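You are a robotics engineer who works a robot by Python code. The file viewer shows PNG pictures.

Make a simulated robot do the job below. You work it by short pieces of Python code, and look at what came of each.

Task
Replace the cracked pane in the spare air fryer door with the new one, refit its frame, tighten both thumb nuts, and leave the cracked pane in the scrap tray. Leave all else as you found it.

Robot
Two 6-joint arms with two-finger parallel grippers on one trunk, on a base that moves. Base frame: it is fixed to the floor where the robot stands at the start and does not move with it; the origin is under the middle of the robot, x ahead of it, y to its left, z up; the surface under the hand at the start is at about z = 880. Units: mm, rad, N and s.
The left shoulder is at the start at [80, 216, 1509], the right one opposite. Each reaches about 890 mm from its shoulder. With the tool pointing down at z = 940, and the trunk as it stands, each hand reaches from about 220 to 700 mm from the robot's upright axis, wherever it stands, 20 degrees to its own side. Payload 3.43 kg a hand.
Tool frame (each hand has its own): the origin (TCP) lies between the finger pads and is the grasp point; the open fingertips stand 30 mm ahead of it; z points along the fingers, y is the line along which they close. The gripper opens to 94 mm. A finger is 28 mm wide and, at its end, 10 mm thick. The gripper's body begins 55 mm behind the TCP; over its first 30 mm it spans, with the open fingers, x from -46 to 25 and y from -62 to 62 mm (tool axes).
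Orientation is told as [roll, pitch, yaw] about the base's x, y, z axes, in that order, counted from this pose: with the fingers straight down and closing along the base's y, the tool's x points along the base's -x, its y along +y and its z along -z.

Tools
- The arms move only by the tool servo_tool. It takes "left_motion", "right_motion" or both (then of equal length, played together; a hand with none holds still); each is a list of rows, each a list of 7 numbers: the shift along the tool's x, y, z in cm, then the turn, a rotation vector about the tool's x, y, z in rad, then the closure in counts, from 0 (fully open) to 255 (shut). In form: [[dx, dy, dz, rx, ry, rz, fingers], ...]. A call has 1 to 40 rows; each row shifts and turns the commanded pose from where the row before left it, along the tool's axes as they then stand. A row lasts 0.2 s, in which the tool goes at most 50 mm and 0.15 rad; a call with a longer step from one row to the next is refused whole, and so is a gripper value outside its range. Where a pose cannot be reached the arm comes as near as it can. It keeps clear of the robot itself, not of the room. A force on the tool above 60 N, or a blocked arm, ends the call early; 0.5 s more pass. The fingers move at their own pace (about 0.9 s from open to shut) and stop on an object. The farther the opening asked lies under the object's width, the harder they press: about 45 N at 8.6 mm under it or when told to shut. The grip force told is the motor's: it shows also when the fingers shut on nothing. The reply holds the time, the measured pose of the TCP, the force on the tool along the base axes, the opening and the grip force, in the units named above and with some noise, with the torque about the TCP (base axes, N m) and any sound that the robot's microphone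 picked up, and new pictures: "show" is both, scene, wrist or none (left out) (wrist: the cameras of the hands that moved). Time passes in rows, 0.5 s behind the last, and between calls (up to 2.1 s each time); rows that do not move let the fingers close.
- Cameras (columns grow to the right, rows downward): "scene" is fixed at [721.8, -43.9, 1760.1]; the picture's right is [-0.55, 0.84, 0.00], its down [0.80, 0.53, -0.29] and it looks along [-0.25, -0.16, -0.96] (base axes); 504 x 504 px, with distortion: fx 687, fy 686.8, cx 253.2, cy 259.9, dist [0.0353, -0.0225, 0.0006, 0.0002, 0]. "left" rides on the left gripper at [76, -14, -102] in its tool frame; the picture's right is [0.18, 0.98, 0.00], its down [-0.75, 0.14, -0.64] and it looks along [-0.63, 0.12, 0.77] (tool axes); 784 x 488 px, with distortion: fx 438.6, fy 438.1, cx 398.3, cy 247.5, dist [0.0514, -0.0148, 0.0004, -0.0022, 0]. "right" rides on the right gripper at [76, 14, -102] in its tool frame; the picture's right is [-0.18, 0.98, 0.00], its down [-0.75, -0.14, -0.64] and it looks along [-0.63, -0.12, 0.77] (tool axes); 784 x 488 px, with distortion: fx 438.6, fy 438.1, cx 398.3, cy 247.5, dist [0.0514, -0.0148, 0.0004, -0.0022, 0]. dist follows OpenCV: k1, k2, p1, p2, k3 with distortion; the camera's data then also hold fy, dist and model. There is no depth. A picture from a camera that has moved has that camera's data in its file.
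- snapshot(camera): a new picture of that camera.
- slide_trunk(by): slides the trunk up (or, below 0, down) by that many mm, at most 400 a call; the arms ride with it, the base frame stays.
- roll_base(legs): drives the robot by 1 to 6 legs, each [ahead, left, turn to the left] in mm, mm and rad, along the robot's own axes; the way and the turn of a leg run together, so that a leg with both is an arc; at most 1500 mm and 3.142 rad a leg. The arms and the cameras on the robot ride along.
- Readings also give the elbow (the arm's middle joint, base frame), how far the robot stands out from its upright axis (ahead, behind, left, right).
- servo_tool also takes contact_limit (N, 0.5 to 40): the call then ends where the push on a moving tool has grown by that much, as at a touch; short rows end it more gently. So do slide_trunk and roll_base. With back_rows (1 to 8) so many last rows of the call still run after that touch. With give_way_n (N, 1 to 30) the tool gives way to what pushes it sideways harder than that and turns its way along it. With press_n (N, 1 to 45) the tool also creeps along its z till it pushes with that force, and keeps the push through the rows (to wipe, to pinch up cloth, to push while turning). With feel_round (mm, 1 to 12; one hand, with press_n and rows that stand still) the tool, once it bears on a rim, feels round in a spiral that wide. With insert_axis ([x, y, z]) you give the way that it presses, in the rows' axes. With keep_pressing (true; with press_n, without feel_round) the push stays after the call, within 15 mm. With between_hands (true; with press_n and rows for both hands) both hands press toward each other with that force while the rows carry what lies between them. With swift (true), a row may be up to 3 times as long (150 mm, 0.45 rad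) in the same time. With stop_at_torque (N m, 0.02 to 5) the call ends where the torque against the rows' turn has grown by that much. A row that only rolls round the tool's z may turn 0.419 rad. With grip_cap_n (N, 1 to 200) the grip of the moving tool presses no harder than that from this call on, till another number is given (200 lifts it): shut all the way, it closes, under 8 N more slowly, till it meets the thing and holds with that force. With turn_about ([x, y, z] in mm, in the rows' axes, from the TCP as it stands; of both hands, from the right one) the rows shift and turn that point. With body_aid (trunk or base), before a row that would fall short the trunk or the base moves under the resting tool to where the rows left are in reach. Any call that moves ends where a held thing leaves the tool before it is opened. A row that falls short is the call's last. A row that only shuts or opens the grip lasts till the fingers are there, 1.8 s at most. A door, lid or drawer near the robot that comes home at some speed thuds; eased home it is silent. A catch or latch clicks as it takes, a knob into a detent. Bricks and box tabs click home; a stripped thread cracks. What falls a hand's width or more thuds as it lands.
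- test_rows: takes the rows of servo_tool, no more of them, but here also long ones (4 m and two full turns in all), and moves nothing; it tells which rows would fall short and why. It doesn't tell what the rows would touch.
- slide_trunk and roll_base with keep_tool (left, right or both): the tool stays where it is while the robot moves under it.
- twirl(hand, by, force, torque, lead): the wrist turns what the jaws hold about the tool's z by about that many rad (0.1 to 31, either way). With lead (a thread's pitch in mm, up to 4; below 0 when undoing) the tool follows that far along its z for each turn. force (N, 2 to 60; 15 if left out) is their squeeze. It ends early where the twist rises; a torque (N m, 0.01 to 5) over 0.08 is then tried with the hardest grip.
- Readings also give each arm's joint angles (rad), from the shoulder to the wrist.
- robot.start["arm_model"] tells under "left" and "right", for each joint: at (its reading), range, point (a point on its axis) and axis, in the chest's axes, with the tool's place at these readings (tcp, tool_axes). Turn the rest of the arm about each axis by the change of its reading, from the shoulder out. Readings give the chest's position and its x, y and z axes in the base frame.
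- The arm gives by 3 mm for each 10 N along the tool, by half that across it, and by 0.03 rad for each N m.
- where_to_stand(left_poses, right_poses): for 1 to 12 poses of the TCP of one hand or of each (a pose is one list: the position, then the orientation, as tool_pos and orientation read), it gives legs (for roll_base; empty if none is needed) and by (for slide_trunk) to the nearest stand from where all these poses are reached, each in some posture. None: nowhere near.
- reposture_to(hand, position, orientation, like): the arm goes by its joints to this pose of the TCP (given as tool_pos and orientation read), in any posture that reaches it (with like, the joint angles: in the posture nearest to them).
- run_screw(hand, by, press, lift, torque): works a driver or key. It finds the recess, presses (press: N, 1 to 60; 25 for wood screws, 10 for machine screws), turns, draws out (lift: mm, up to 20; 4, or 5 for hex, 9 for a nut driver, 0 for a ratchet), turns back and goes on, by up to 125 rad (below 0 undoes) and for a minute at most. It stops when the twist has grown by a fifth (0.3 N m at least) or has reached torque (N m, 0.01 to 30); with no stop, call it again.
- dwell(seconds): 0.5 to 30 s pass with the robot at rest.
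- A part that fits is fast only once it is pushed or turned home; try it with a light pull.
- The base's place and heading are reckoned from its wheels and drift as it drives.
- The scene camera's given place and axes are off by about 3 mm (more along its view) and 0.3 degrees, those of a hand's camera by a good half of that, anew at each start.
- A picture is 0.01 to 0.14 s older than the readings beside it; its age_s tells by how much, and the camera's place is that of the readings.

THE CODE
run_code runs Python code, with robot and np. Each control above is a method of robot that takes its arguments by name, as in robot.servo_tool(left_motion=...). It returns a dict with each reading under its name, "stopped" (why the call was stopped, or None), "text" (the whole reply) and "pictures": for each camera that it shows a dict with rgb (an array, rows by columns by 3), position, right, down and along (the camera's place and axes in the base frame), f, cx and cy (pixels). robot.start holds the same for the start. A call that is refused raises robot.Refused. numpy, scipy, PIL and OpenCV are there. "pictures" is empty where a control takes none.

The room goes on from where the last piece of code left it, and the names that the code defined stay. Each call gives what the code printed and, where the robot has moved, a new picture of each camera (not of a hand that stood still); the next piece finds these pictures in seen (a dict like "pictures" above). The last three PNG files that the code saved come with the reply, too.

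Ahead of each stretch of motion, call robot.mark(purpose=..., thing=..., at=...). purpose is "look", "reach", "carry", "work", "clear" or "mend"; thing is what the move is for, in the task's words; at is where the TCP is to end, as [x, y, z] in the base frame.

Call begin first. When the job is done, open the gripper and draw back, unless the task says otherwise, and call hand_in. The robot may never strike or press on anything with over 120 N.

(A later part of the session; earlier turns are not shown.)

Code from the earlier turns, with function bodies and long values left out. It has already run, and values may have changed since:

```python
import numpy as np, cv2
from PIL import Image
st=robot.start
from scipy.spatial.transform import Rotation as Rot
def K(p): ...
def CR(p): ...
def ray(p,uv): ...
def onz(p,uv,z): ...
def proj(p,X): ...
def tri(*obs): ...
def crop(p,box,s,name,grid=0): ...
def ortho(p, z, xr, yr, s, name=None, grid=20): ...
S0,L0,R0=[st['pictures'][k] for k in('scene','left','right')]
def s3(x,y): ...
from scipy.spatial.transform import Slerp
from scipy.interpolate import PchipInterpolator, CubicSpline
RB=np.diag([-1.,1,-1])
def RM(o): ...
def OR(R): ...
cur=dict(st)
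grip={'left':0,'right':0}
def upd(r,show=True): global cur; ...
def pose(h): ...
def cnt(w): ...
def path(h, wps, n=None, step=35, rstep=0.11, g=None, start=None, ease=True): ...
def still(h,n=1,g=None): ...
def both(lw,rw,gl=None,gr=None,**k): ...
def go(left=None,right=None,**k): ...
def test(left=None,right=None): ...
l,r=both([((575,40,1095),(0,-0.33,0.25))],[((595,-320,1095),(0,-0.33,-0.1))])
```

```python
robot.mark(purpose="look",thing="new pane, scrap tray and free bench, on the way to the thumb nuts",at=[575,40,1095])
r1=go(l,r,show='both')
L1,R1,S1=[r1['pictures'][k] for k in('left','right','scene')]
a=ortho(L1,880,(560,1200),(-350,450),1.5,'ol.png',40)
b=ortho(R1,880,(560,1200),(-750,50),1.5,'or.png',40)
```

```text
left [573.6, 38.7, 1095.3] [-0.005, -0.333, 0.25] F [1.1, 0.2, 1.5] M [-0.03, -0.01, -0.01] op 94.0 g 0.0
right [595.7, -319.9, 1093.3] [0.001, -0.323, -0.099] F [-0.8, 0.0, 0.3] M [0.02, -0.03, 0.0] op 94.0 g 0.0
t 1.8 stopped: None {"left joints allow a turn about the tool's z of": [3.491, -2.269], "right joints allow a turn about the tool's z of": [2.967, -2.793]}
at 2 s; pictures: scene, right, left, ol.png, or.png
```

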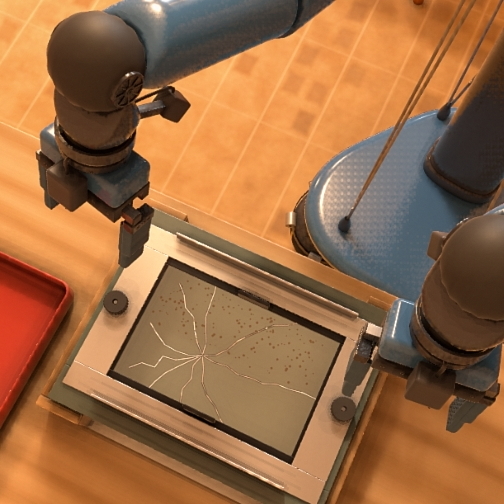

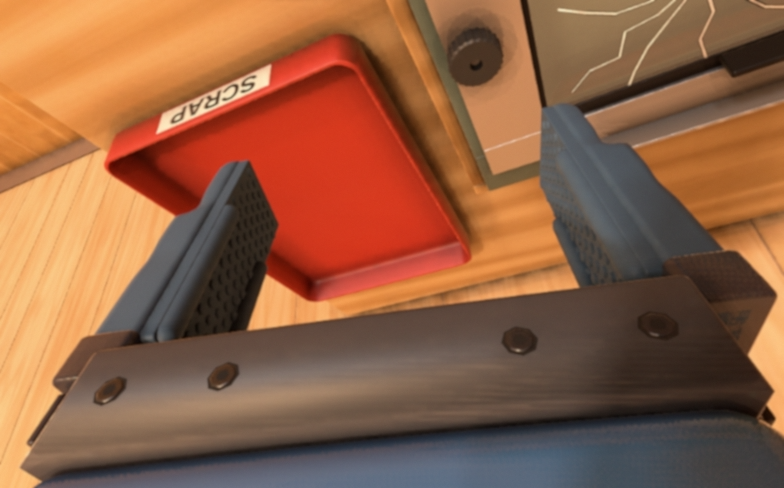

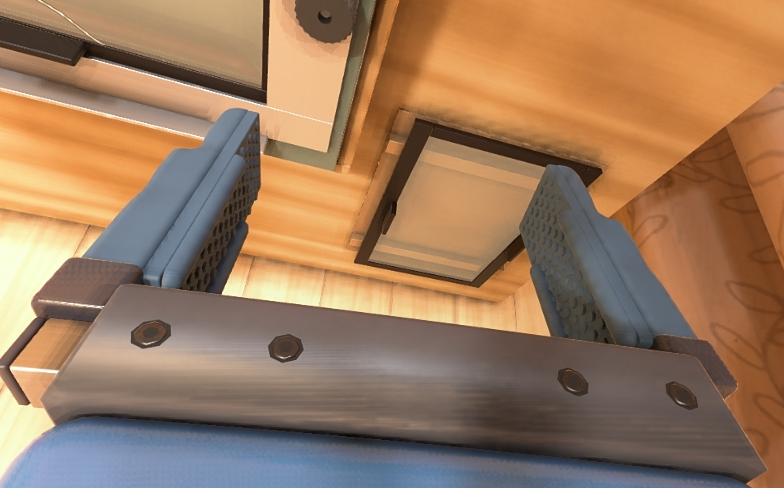

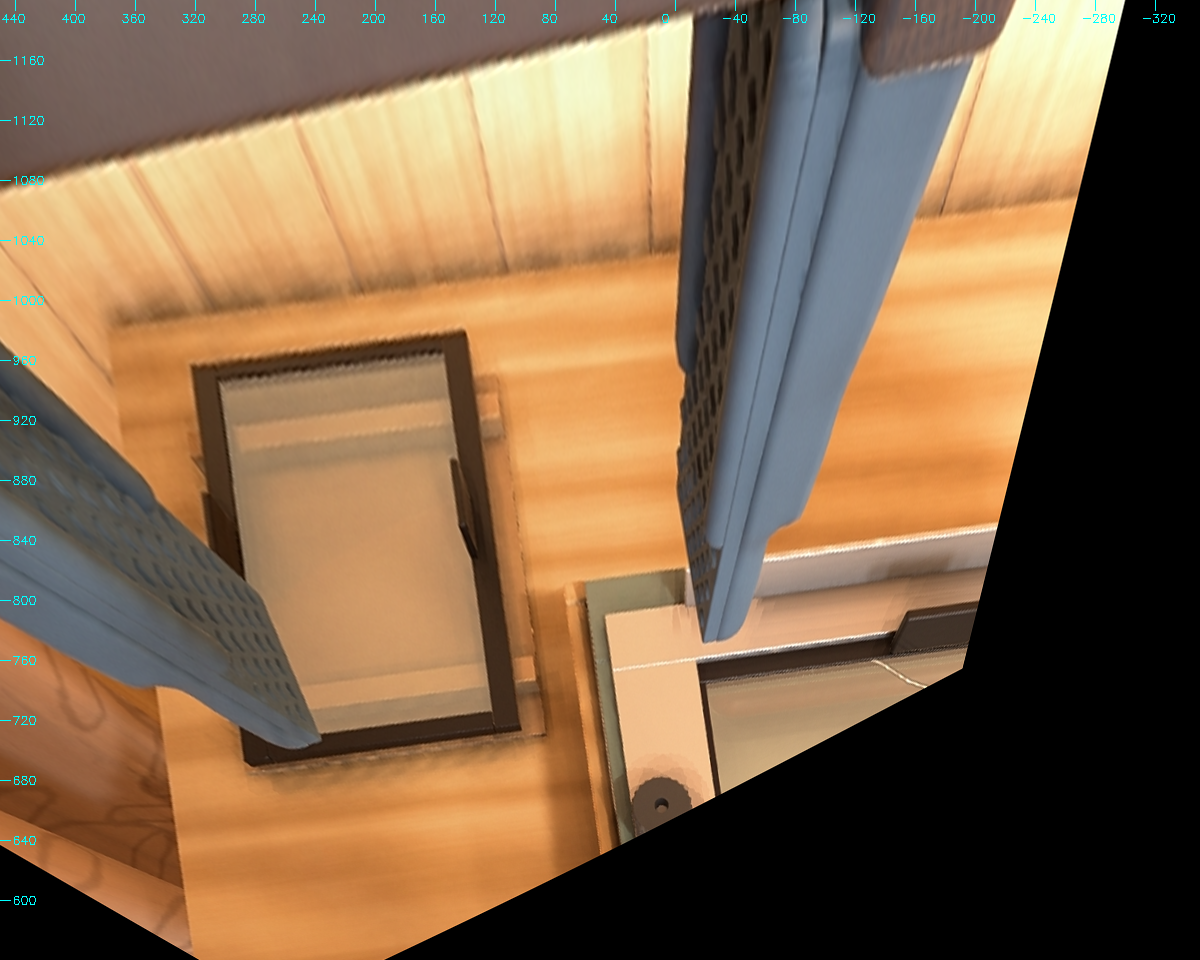

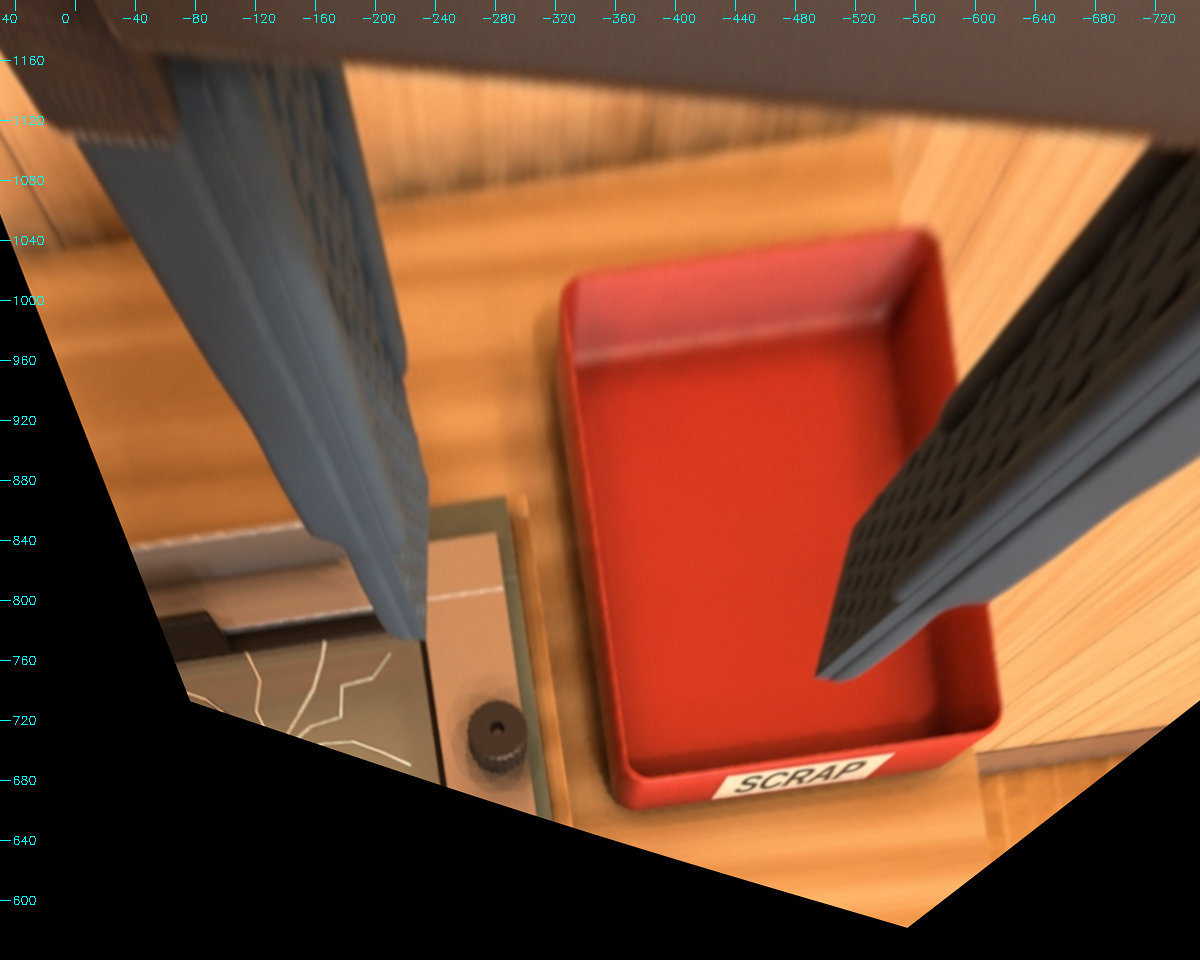

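```python
crop(L1,(0,0,400,190),4,'a.png',20);crop(L1,(330,90,630,310),5,'b.png',20);crop(R1,(420,0,784,200),4,'c.png',20)
print(r1['text'])
```

```text
clock: 1.8
left_tool_pos: [573.6, 38.7, 1095.3]
left_orientation: [-0.005, -0.333, 0.25]
left_contact_force: [1.1, 0.2, 1.5]
left_moment: [-0.03, -0.01, -0.01]
left_opening: 94.0
left_grip_force: 0.0
left_joint angles: [-0.422, 0.375, 0.0, 1.642, -0.204, -1.747, 0.607]
left_elbow: [233.1, 150.1, 1184.1]
right_tool_pos: [595.7, -319.9, 1093.3]
right_orientation: [0.001, -0.323, -0.099]
right_contact_force: [-0.8, 0.0, 0.3]
right_moment: [0.02, -0.03, 0.0]
right_opening: 94.0
right_grip_force: 0.0
right_joint angles: [0.213, 0.349, 0.0, 1.681, 0.037, -1.707, -0.103]
right_elbow: [234.0, -249.0, 1180.6]
left joints allow a turn about the tool's z of: [3.491, -2.269]
right joints allow a turn about the tool's z of: [2.967, -2.793]
trunk travel left (down, up): [-840.0, 0.0]
robot x, y, heading: [-1.2, 0.2, 0.002]
stands out: [623.0, 332.0, 308.0, 383.0]
chest position: [0.3, 0.6, 1508.1]
chest axes: [[1.0, 0.0, -0.0003], [0.0, 1.0, 0.0], [0.0003, 0.0, 1.0]]
at 2 s; pictures: a.png, b.png, c.png
```

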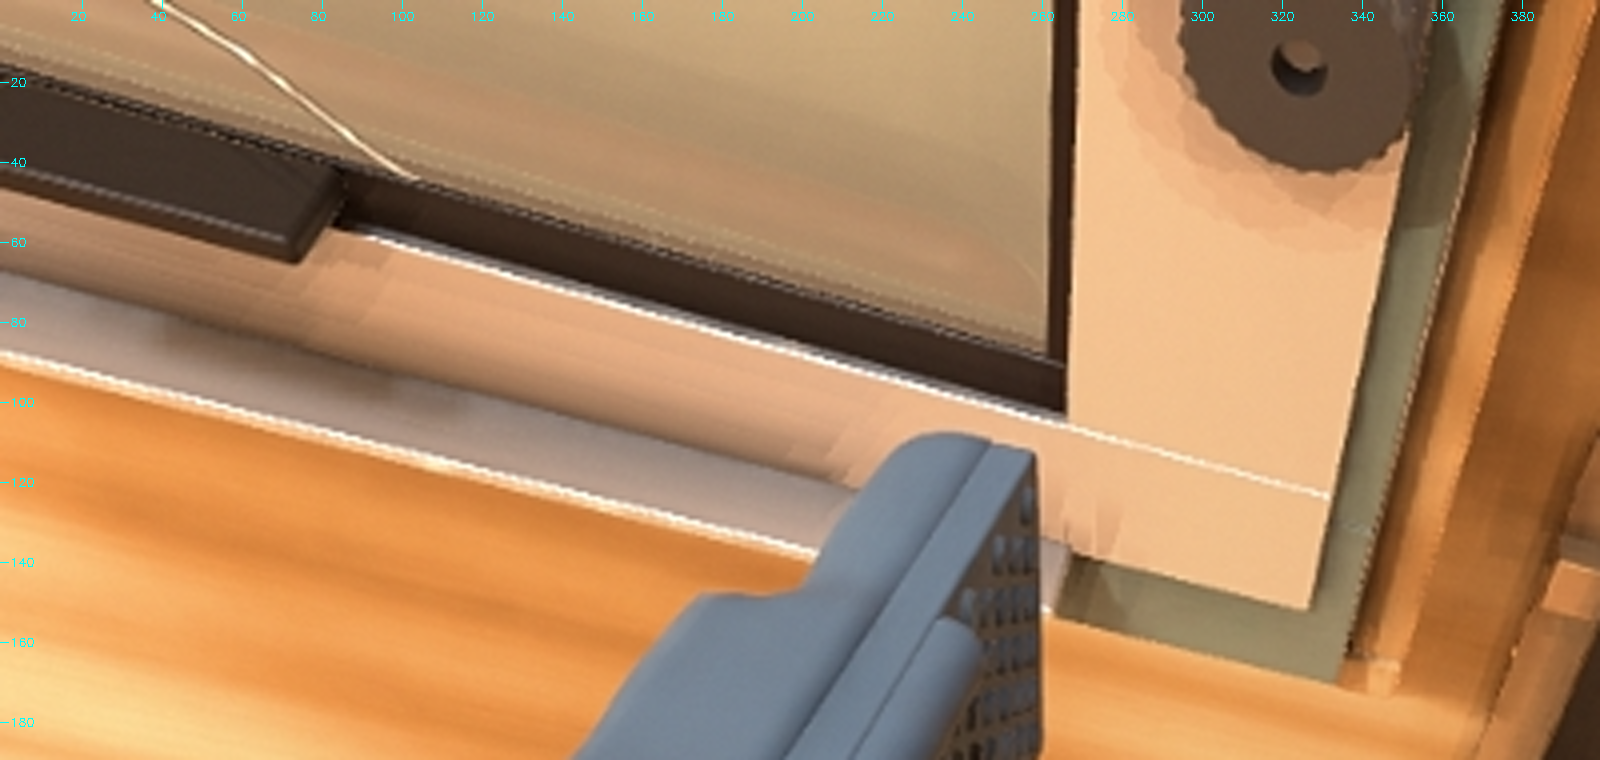

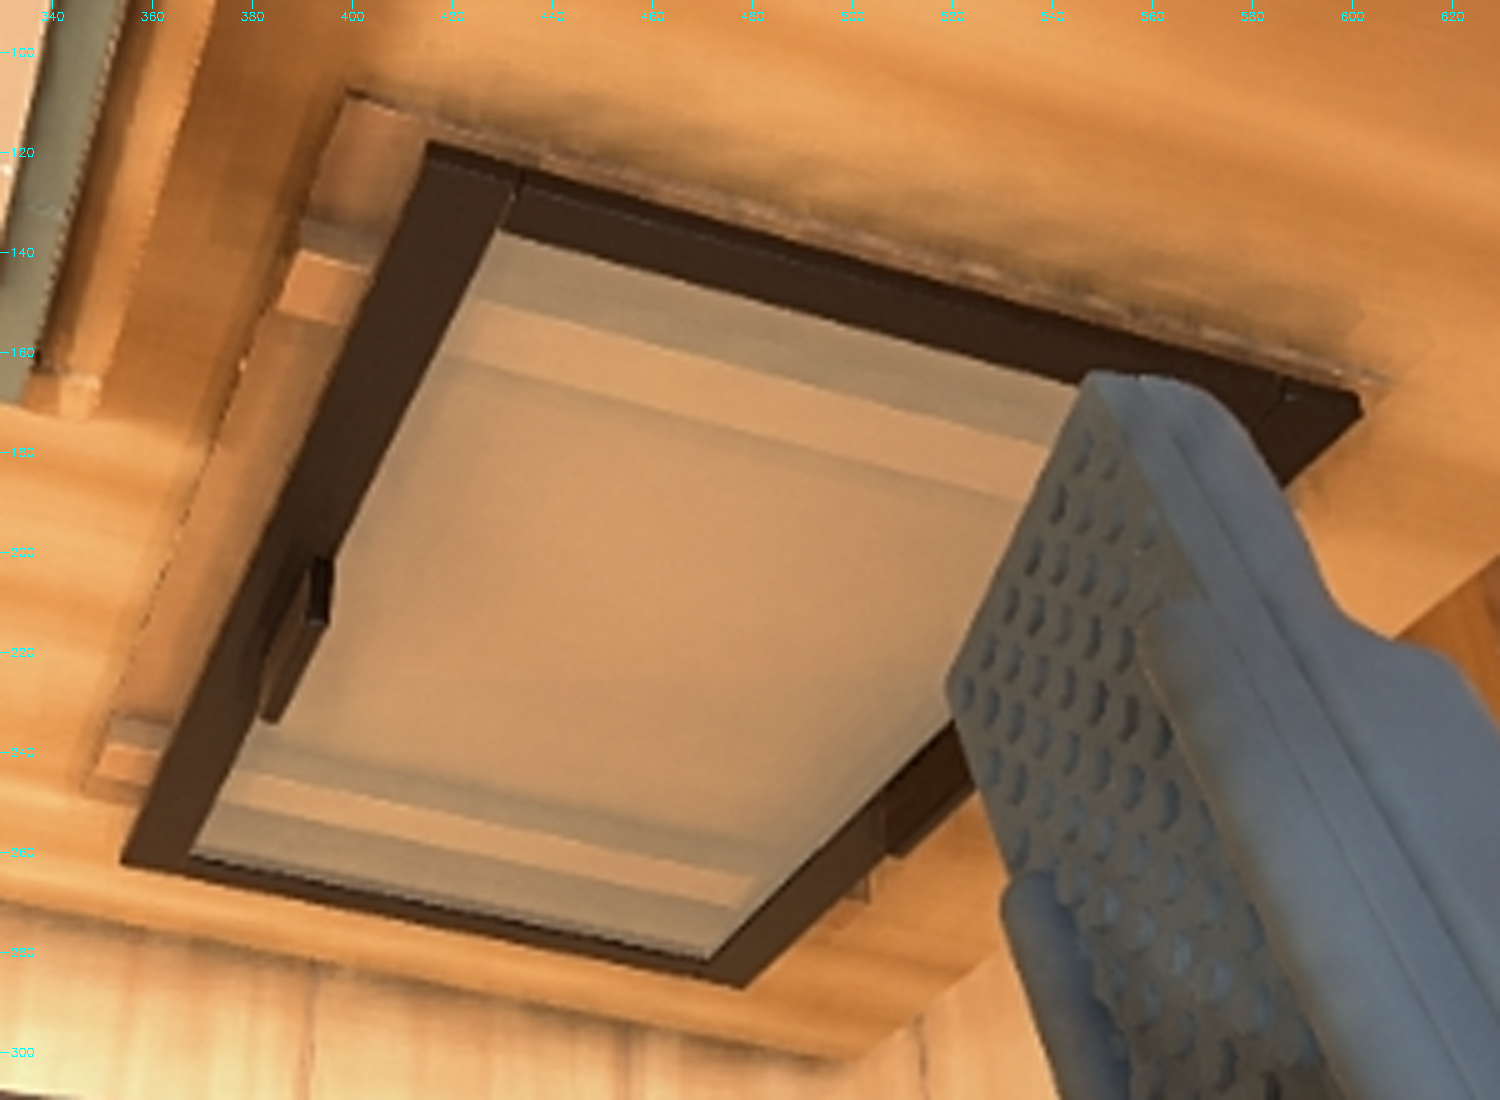

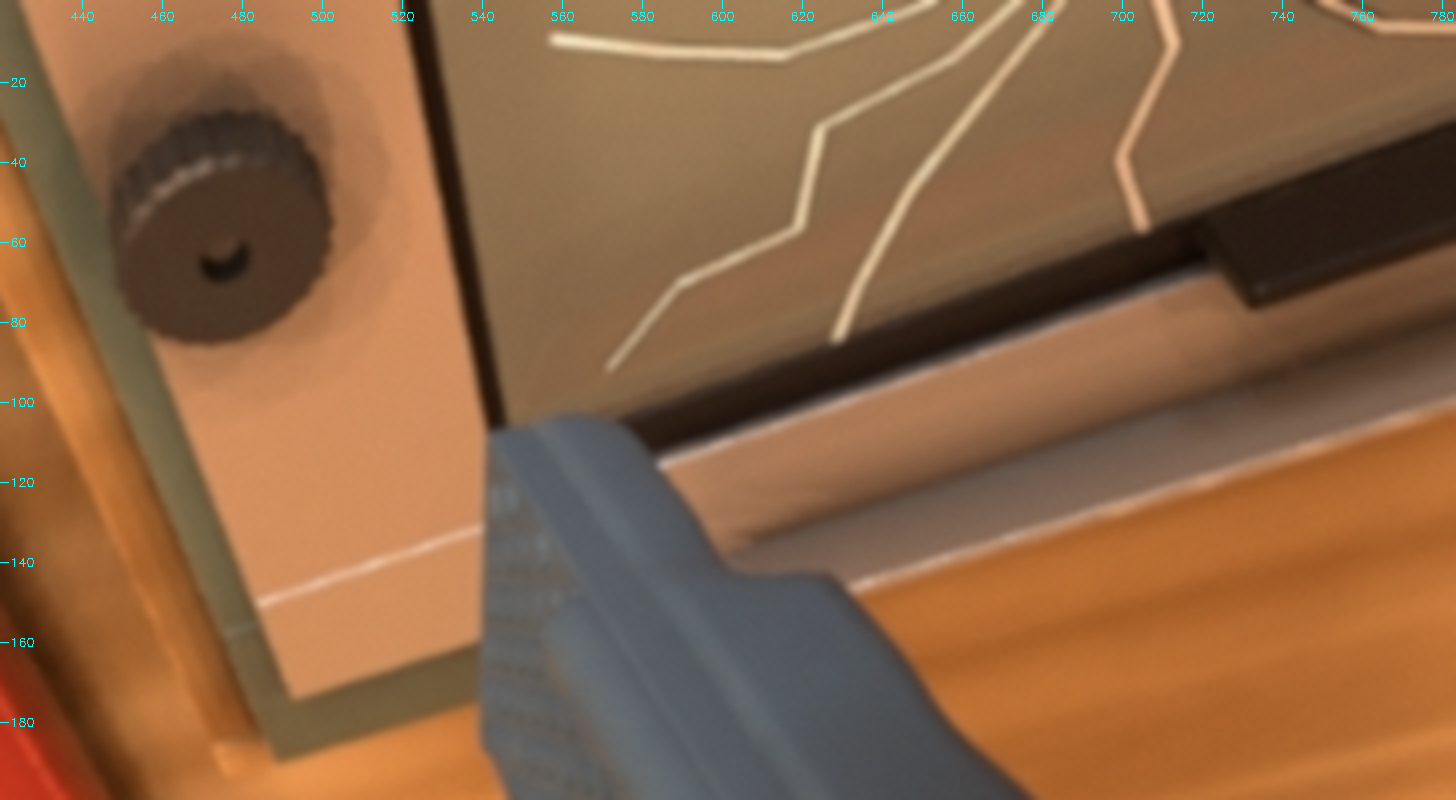

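```python
from scipy.optimize import least_squares
def cz(x0,y0,s): return lambda X,Y:(x0+(X+.5)/s-.5,y0+(Y+.5)/s-.5)
V={'S0':('scene',S0),'L0':('left',L0),'R0':('right',R0),'L1':('left',L1),'R1':('right',R1)}
a=cz(0,0,4);c=cz(420,0,4);l0=cz(0,0,3);r0=cz(420,0,3);b=cz(330,90,5);l5=cz(300,230,5)
OB={
'nutL':{'S0':s3(1031,1226),'L1':a(1299,68)},
'nutR':{'S0':cz(90,275,12)(303,318),'R1':c(224,259)},
'i_fl':{'S0':s3(875,1392),'L1':a(1067,422)},
's_fl':{'S0':s3(975,1443),'L1':a(1331,497)},
'i_nl':{'S0':s3(1038,1011),'L0':l0(262,157)},
's_nl':{'S0':s3(1134,1053),'L0':l0(555,178)},
'g_nl':{'S0':s3(1023,1028),'L0':l0(274,211)},
'o_nr':{'S0':s3(449,671),'R0':r0(311,597)},
's_nr':{'S0':s3(416,727),'R0':r0(332,710)},
's_fr':{'S0':s3(221,1084),'R1':c(258,605)},
'o_fr':{'S0':s3(188,1143),'R1':c(293,700)},
'c1':{'S0':s3(454,970),'R1':c(552,39)},
'c2':{'S0':s3(388,1103),'R1':c(608,370)},
'c3':{'S0':s3(449,1161),'R1':c(838,342)},
'c4':{'S0':s3(542,1205),'R1':c(1143,231)},
'k1':{'S0':s3(489,1070),'R1':c(822,129)},
'k2':{'S0':s3(467,1099),'R1':c(800,227)},
'c5':{'S0':s3(668,1268),'L1':a(416,179)},
'c6':{'S0':s3(646,862),'R0':r0(937,584)},
'tabF_l':{'S0':cz(160,390,12)(645,395),'L1':a(293,252)},
'tabF_r':{'S0':cz(160,390,12)(275,225),'R1':c(1256,298)},
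'ribF_l':{'S0':s3(853,1463),'L1':a(1054,611)},
'np_g_nr':{'L0':l5(345,297),'L1':b(498,230)},
'np_b_nr':{'L0':l5(252,231),'L1':b(429,141)},
'rest_nr':{'L0':l5(183,207),'L1':b(349,97)},
'rail_nr':{'L0':l5(183,354),'L1':b(298,248)},
}
CAL={k:np.zeros(6) for k in('scene','left','right')}
def fix(p,cam,x=None):
    x=CAL[cam] if x is None else x
    R=CR(p);q=dict(p);q['position']=np.array(p['position'])+R@x[:3];R2=R@Rot.from_rotvec(x[3:]).as_matrix()
    q['right'],q['down'],q['along']=R2.T;return q
def bundle(extra=None,pr=True):
    names=list(OB);vs=list(V)
    X0=[tri(*[(V[v][1],uv) for v,uv in OB[n].items()])[0] for n in names]
    x0=np.r_[np.zeros(18+6*len(vs)),np.ravel(X0)]
    def un(x):
        cal={k:x[6*i:6*i+6] for i,k in enumerate(('scene','left','right'))}
        dv={v:x[18+6*i:24+6*i] for i,v in enumerate(vs)}
        return cal,dv,dict(zip(names,x[18+6*len(vs):].reshape(-1,3)))
    def f(x):
        cal,dv,P=un(x);res=[]
        for v in vs:
            cam,p=V[v];q=fix(p,cam,cal[cam]+dv[v]);ns=[n for n in names if v in OB[n]]
            if ns: res+=list(((proj(q,[P[n] for n in ns])-np.array([OB[n][v] for n in ns]))/(0.45 if cam=='scene' else 0.7)).ravel())
            res+=list(dv[v]/(np.array([.3]*3+[.0012]*3)*(0.01 if cam=='scene' else 1)))
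        res+=list(cal['scene']/np.array([2,2,4,.004,.004,.004]))
        for k in('left','right'): res+=list(cal[k]/np.array([1.2,1.2,2,.0025,.0025,.0025]))
        if extra: res+=list(extra(P))
        return np.array(res)
    s=least_squares(f,x0,loss='soft_l1',f_scale=2,x_scale='jac');cal,dv,P=un(s.x);CAL.update(cal)
    if pr:
        print('cost',s.cost,{k:v.round(4) for k,v in cal.items()})
        for n in names: print(n,P[n].round(1),[ (v,(proj(fix(V[v][1],V[v][0],cal[V[v][0]]+dv[v]),P[n])[0]-OB[n][v]).round(1).tolist()) for v in OB[n]])
    return P
def ex(P):
    fr=[P[n][2] for n in P if n[:2] in('i_','s_','o_')];gl=[P[n][2] for n in P if n[0] in 'ck' and len(n)==2]
    return [*(np.array(fr)-np.mean(fr))/.2,*(np.array(gl)-np.mean(gl))/.2,(P['nutL'][2]-P['nutR'][2])/.3]
np.set_printoptions(suppress=True,linewidth=200)
P=bundle(ex)
```

```text
cost 23.31993727245199 {'scene': array([ 0.7042, -0.7608, -5.0248,  0.0006,  0.0043,  0.0033]), 'left': array([ 0.2127,  0.2812, -1.3852, -0.0004,  0.0021, -0.002 ]), 'right': array([-0.1275, -0.3948, -0.8788,  0.0012, -0.001 ,  0.0006])}
nutL [605.9   6.7 965.4] [('S0', [-0.3, -0.1]), ('L1', [0.3, 0.1])]
nutR [ 646.9 -285.7  965.4] [('S0', [0.2, 0.0]), ('R1', [-0.2, 0.2])]
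i_fl [688.7 -10.  950.5] [('S0', [0.0, 0.0]), ('L1', [-0.1, -0.0])]
s_fl [683.6  31.5 950.5] [('S0', [0.4, 0.2]), ('L1', [-0.6, -0.3])]
i_nl [529.7 -32.8 950.5] [('S0', [0.1, -0.1]), ('L0', [-0.0, 0.1])]
s_nl [524.    8.3 950.5] [('S0', [0.3, 0.6]), ('L0', [-0.4, -0.2])]
g_nl [538.5 -34.3 948.4] [('S0', [-0.0, -0.1]), ('L0', [0.0, 0.0])]
o_nr [ 540.8 -314.4  950.5] [('S0', [-0.1, -0.1]), ('R0', [0.2, 0.0])]
s_nr [ 568.8 -310.7  950.6] [('S0', [0.1, 0.3]), ('R0', [-0.4, -0.3])]
s_fr [ 730.4 -287.9  950.4] [('S0', [0.4, -0.2]), ('R1', [0.0, 1.1])]
o_fr [ 756.3 -284.4  950.5] [('S0', [0.1, 0.2]), ('R1', [-0.4, -0.3])]
c1 [ 643.4 -239.7  946. ] [('S0', [-0.6, -0.3]), ('R1', [0.5, -0.1])]
c2 [ 701.  -229.7  946. ] [('S0', [-0.1, -0.1]), ('R1', [0.2, 0.1])]
c3 [ 706.7 -196.   946.1] [('S0', [-0.2, 0.2]), ('R1', [-0.1, -0.5])]
c4 [ 700.8 -156.1  946.1] [('S0', [-0.4, 0.1]), ('R1', [0.2, -0.4])]
k1 [ 668.5 -203.9  946. ] [('S0', [-0.1, -0.2]), ('R1', [0.2, 0.2])]
k2 [ 683.3 -204.6  946.1] [('S0', [-0.5, 0.2]), ('R1', [0.1, -0.5])]
c5 [ 693.6 -100.9  946. ] [('S0', [0.2, 0.2]), ('L1', [-0.3, -0.1])]
c6 [ 563.3 -199.1  946. ] [('S0', [0.2, -0.1]), ('R0', [-0.1, 0.3])]
tabF_l [ 699.  -110.   962.1] [('S0', [-0.6, -1.2]), ('L1', [0.8, 0.4])]
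tabF_r [ 705.3 -146.4  960.5] [('S0', [0.9, -0.0]), ('R1', [-0.4, 0.4])]
ribF_l [714.8  -4.2 966.3] [('S0', [0.0, 0.0]), ('L1', [-0.0, -0.0])]
np_g_nr [709.6 115.9 896.6] [('L0', [0.0, 0.3]), ('L1', [0.0, -0.3])]
np_b_nr [701.2  98.7 892.5] [('L0', [0.1, 0.4]), ('L1', [0.0, -0.4])]
rest_nr [707.5  86.7 882.4] [('L0', [0.1, 0.4]), ('L1', [0.0, -0.4])]
rail_nr [735.5  90.3 890. ] [('L0', [0.0, 0.1]), ('L1', [0.0, -0.1])]
at 2 s; pictures: none, as the robot has not moved
```

```python
Sf=fix(S0,'scene')
for z in(150,200,250,300,350,400):
    print(z,onz(Sf,s3(1030,680),z).round(),onz(Sf,s3(1315,935),z).round(),onz(Sf,s3(1330,345),z).round(),'estop',onz(Sf,s3(1430,818),z).round(),'col',onz(Sf,s3(1365,580),z).round(),'front',onz(Sf,s3(1150,865),z).round())
for z in(600,750,850,1000): print('rope',z,onz(Sf,s3(1200,365),z).round(),onz(Sf,s3(1400,0),z).round(),onz(Sf,s3(1490,590),z).round())
print('edge',onz(Sf,s3(0,365),880).round(),onz(Sf,s3(790,712),880).round(),onz(Sf,s3(1400,982),880).round())
D=np.array([626.4,-139.5]);YAW=0.141
def W(u,v,z): return np.array([D[0]+u*np.cos(YAW)-v*np.sin(YAW),D[1]+u*np.sin(YAW)+v*np.cos(YAW),z])
def UV(X):
    d=np.array(X[:2])-D;return np.array([d[0]*np.cos(YAW)+d[1]*np.sin(YAW),-d[0]*np.sin(YAW)+d[1]*np.cos(YAW),X[2]]).round(1)
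print('edge u',UV(onz(Sf,s3(790,712),880)))
Lf,Rf=fix(L1,'left'),fix(R1,'right')
for n_,uv in dict(nr=b(498,230),fr=b(188,853),fl=b(708,959)).items(): print('new glass',n_,UV(onz(Lf,uv,896.6)))
for n_,uv in dict(nr=b(424,160),nl=b(1364,413),fr=b(119,861),fl=b(744,990)).items(): print('new rim',n_,UV(onz(Lf,uv,896.6)))
print('wall',UV(onz(Lf,b(20,900),880)),UV(onz(Lf,b(850,1063),880)),UV(onz(Rf,(340,316),880)))
for z in(905,915): print('tray',z,[UV(onz(Rf,uv,z)) for uv in[(352,58),(105,163),(470,262),(312,300)]],UV(onz(Sf,s3(203,852),z)))
lp=[[*W(0,148,983),0,0,YAW],[*W(-107,0,982),0,0,YAW-1.571],[*W(-107,0,1020),0,0,YAW-1.571],[*W(180,0,912),0,0,YAW-1.571],[*W(234,238,925),0,0,YAW]]
rp=[[*W(0,-148,983),0,0,YAW],[*W(-76,0,978),0,0,YAW+1.571],[*W(152,-265,912),0,0,YAW]]
print(robot.where_to_stand(left_poses=[[float(x) for x in p] for p in lp],right_poses=[[float(x) for x in p] for p in rp]))
```

```text
150 [ 105. -171.  150.] [167. 131. 150.] [-306. -112.  150.] estop [ 30. 162. 150.] col [-126.   19.  150.] front [189.  -8. 150.]
200 [ 124. -167.  200.] [184. 126. 200.] [-274. -110.  200.] estop [ 51. 156. 200.] col [-100.   17.  200.] front [205.  -9. 200.]
250 [ 143. -163.  250.] [201. 120. 250.] [-242. -108.  250.] estop [ 73. 150. 250.] col [-74.  15. 250.] front [222. -10. 250.]
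300 [ 162. -159.  300.] [218. 115. 300.] [-210. -105.  300.] estop [ 94. 143. 300.] col [-47.  13. 300.] front [238. -11. 300.]
350 [ 181. -155.  350.] [236. 109. 350.] [-178. -103.  350.] estop [116. 137. 350.] col [-21.  11. 350.] front [255. -13. 350.]
400 [ 200. -151.  400.] [253. 104. 400.] [-147. -101.  400.] estop [137. 130. 400.] col [  5.  10. 400.] front [271. -14. 400.]
rope 600 [  37. -154.  600.] [-270. -177.  600.] [ 75.  68. 600.]
rope 750 [ 126. -140.  750.] [-143. -160.  750.] [158.  54. 750.]
rope 850 [ 184. -130.  850.] [ -58. -148.  850.] [214.  44. 850.]
rope 1000 [ 272. -116. 1000.] [  70. -131. 1000.] [ 297.   30. 1000.]
edge [ 516. -606.  880.] [ 457. -197.  880.] [416.  93. 880.]
edge u [-176.   -32.6  880. ]
new glass nr [119.8 241.2 896.6]
new glass fr [347.4 239.9 896.6]
new glass fl [348.9 383.2 896.6]
new rim nr [109.6 224.9 896.6]
new rim nl [109.7 400.  896.6]
new rim fr [358.5 224.3 896.6]
new rim fl [361.9 399.7 896.6]
wall [421.8 206.6 880. ] [424.7 465.  880. ] [ 422.2 -477.9  880. ]
tray 905 [array([   5.2, -224.2,  905. ]), array([   3. , -448.3,  905. ]), array([ 311.6, -230.7,  905. ]), array([ 304.2, -452.4,  905. ])] [  -2.9 -231.7  905. ]
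tray 915 [array([  -1. , -220.8,  915. ]), array([  -3. , -436.4,  915. ]), array([ 293.7, -227.1,  915. ]), array([ 286.6, -440.3,  915. ])] [  -1.6 -228.1  915. ]
{'stopped': None, 'text': 'legs: [[300.0, -150.0, 0.0]]\nby: 0.0', 'legs': [[300.0, -150.0, 0.0]], 'by': 0.0, 'pictures': {}}
at 2 s; pictures: scene
```

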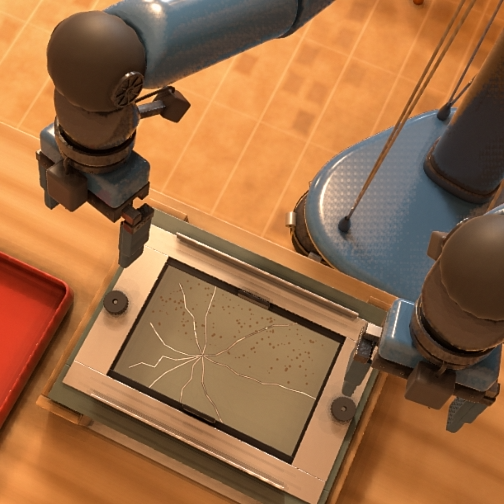

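```python
robot.mark(purpose="reach",thing="thumb nuts (stand square to the bench, hands kept above them)",at=[574,39,1095])
r2=upd(robot.roll_base(legs=[[221,-220,0.139]],keep_tool='both'))
print(r2['text'])
```

```text
left [576.5, 39.8, 1095.2] [0.002, -0.331, 0.249] F [0.7, 0.3, 1.0] M [-0.01, 0.0, -0.01] op 94.0 g 0.1
right [594.9, -319.0, 1092.5] [0.0, -0.332, -0.102] F [-0.3, 0.2, 1.1] M [0.03, 0.0, -0.03] op 94.0 g 0.1
t 8.6 stopped: None {}
clock: 8.6
left_tool_pos: [576.5, 39.8, 1095.2]
left_orientation: [0.002, -0.331, 0.249]
left_contact_force: [0.7, 0.3, 1.0]
left_moment: [-0.01, 0.0, -0.01]
left_opening: 94.0
left_grip_force: 0.1
left_joint angles: [-0.129, -0.276, 0.0, 2.414, -0.082, -1.813, 0.208]
left_elbow: [222.7, 22.9, 1149.3]
right_tool_pos: [594.9, -319.0, 1092.5]
right_orientation: [0.0, -0.332, -0.102]
right_contact_force: [-0.3, 0.2, 1.1]
right_moment: [0.03, 0.0, -0.03]
right_opening: 94.0
right_grip_force: 0.1
right_joint angles: [-0.332, -0.339, 0.0, 2.456, -0.183, -1.831, 0.497]
right_elbow: [269.9, -443.1, 1155.8]
trunk travel left (down, up): [-840.0, 0.0]
robot x, y, heading: [236.1, -201.8, 0.137]
stands out: [398.0, 349.0, 347.0, 346.0]
chest position: [237.1, -203.2, 1506.9]
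chest axes: [[0.9906, 0.137, -0.0005], [-0.137, 0.9906, -0.0001], [0.0005, 0.0001, 1.0]]
at 9 s; pictures: scene
```

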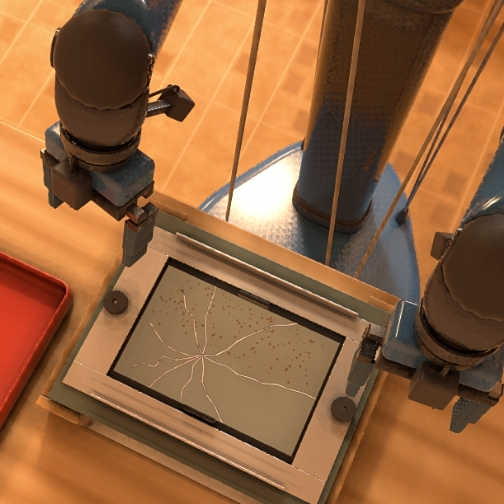

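```python
def snap(c):
    r=robot.snapshot(camera=c); return r['pictures'][c]
L2,R2=snap('left'),snap('right')
def flow(A,B,pts,w=21):
    ga,gb=[cv2.cvtColor(p['rgb'],cv2.COLOR_RGB2GRAY) for p in(A,B)]
    q,s,e=cv2.calcOpticalFlowPyrLK(ga,gb,np.array(pts,'f4')[:,None],None,winSize=(w,w),maxLevel=2);return q[:,0]
for A,B,v,cam in((L1,L2,'L1','left'),(R1,R2,'R1','right')):
    ns=[n for n in OB if v in OB[n]];q=flow(A,B,[OB[n][v] for n in ns])
    d=np.array([onz(fix(B,cam),tuple(uv),P[n][2])-onz(fix(A,cam),OB[n][v],P[n][2]) for n,uv in zip(ns,q)])
    print(cam,np.median(d,0).round(2),d.std(0).round(2))
l,r=both([((*P['nutL'][:2],1025),(0,0,YAW))],[((*P['nutR'][:2],1025),(0,0,YAW))],gl=cnt(56),gr=cnt(56),rstep=0.08)
test(l,r)
robot.mark(purpose="reach",thing="both thumb nuts",at=[606,7,1025])
r3=go(l,r,show='both')
L3,R3,S3=[r3['pictures'][k] for k in('left','right','scene')]
```

```text
left [ 2.83 -1.25  0.  ] [0.46 1.23 0.  ]
right [ 2.93 -1.77  0.  ] [0.97 1.74 0.  ]
every row is in reach
left [606.3, 5.2, 1024.0] [0.004, 0.002, 0.137] F [-0.2, -0.1, 0.0] M [-0.01, -0.01, 0.02] op 56.1 g 0.1
right [646.3, -284.7, 1024.8] [-0.001, 0.003, 0.141] F [-0.6, 0.0, 0.4] M [0.01, 0.01, 0.0] op 56.0 g 0.0
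t 10.4 stopped: None {"left joints allow a turn about the tool's z of": [3.142, -2.793], "right joints allow a turn about the tool's z of": [2.618, -3.142]}
at 10 s; pictures: scene, right, left
```

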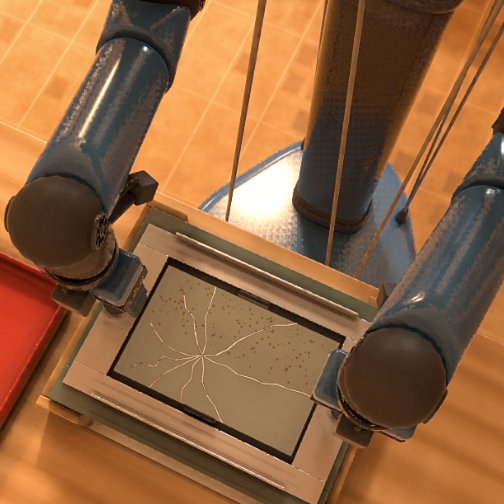

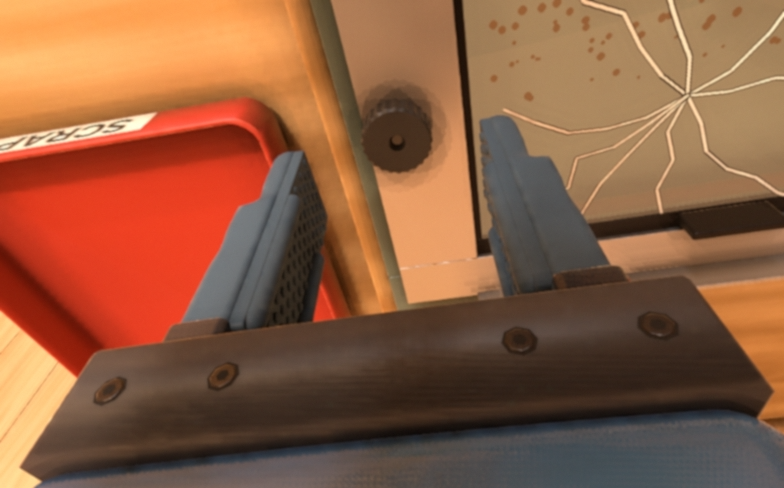

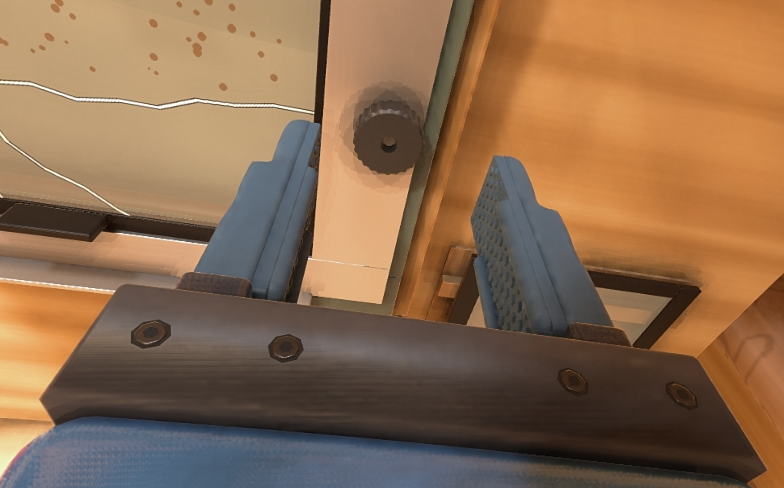

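```python
crop(L3,(0,20,460,320),3.5,'a.png',20);crop(R3,(340,0,784,310),3.5,'b.png',20)
A=np.hstack([cv2.resize(L3['rgb'][85:195,335:445],None,fx=7,fy=7,interpolation=cv2.INTER_CUBIC),cv2.resize(R3['rgb'][85:195,340:450],None,fx=7,fy=7,interpolation=cv2.INTER_CUBIC)])
Image.fromarray((255*(A/255.)**0.6).astype('u1')).save('c.png')
```

```text
at 10 s; pictures: a.png, b.png, c.png
```

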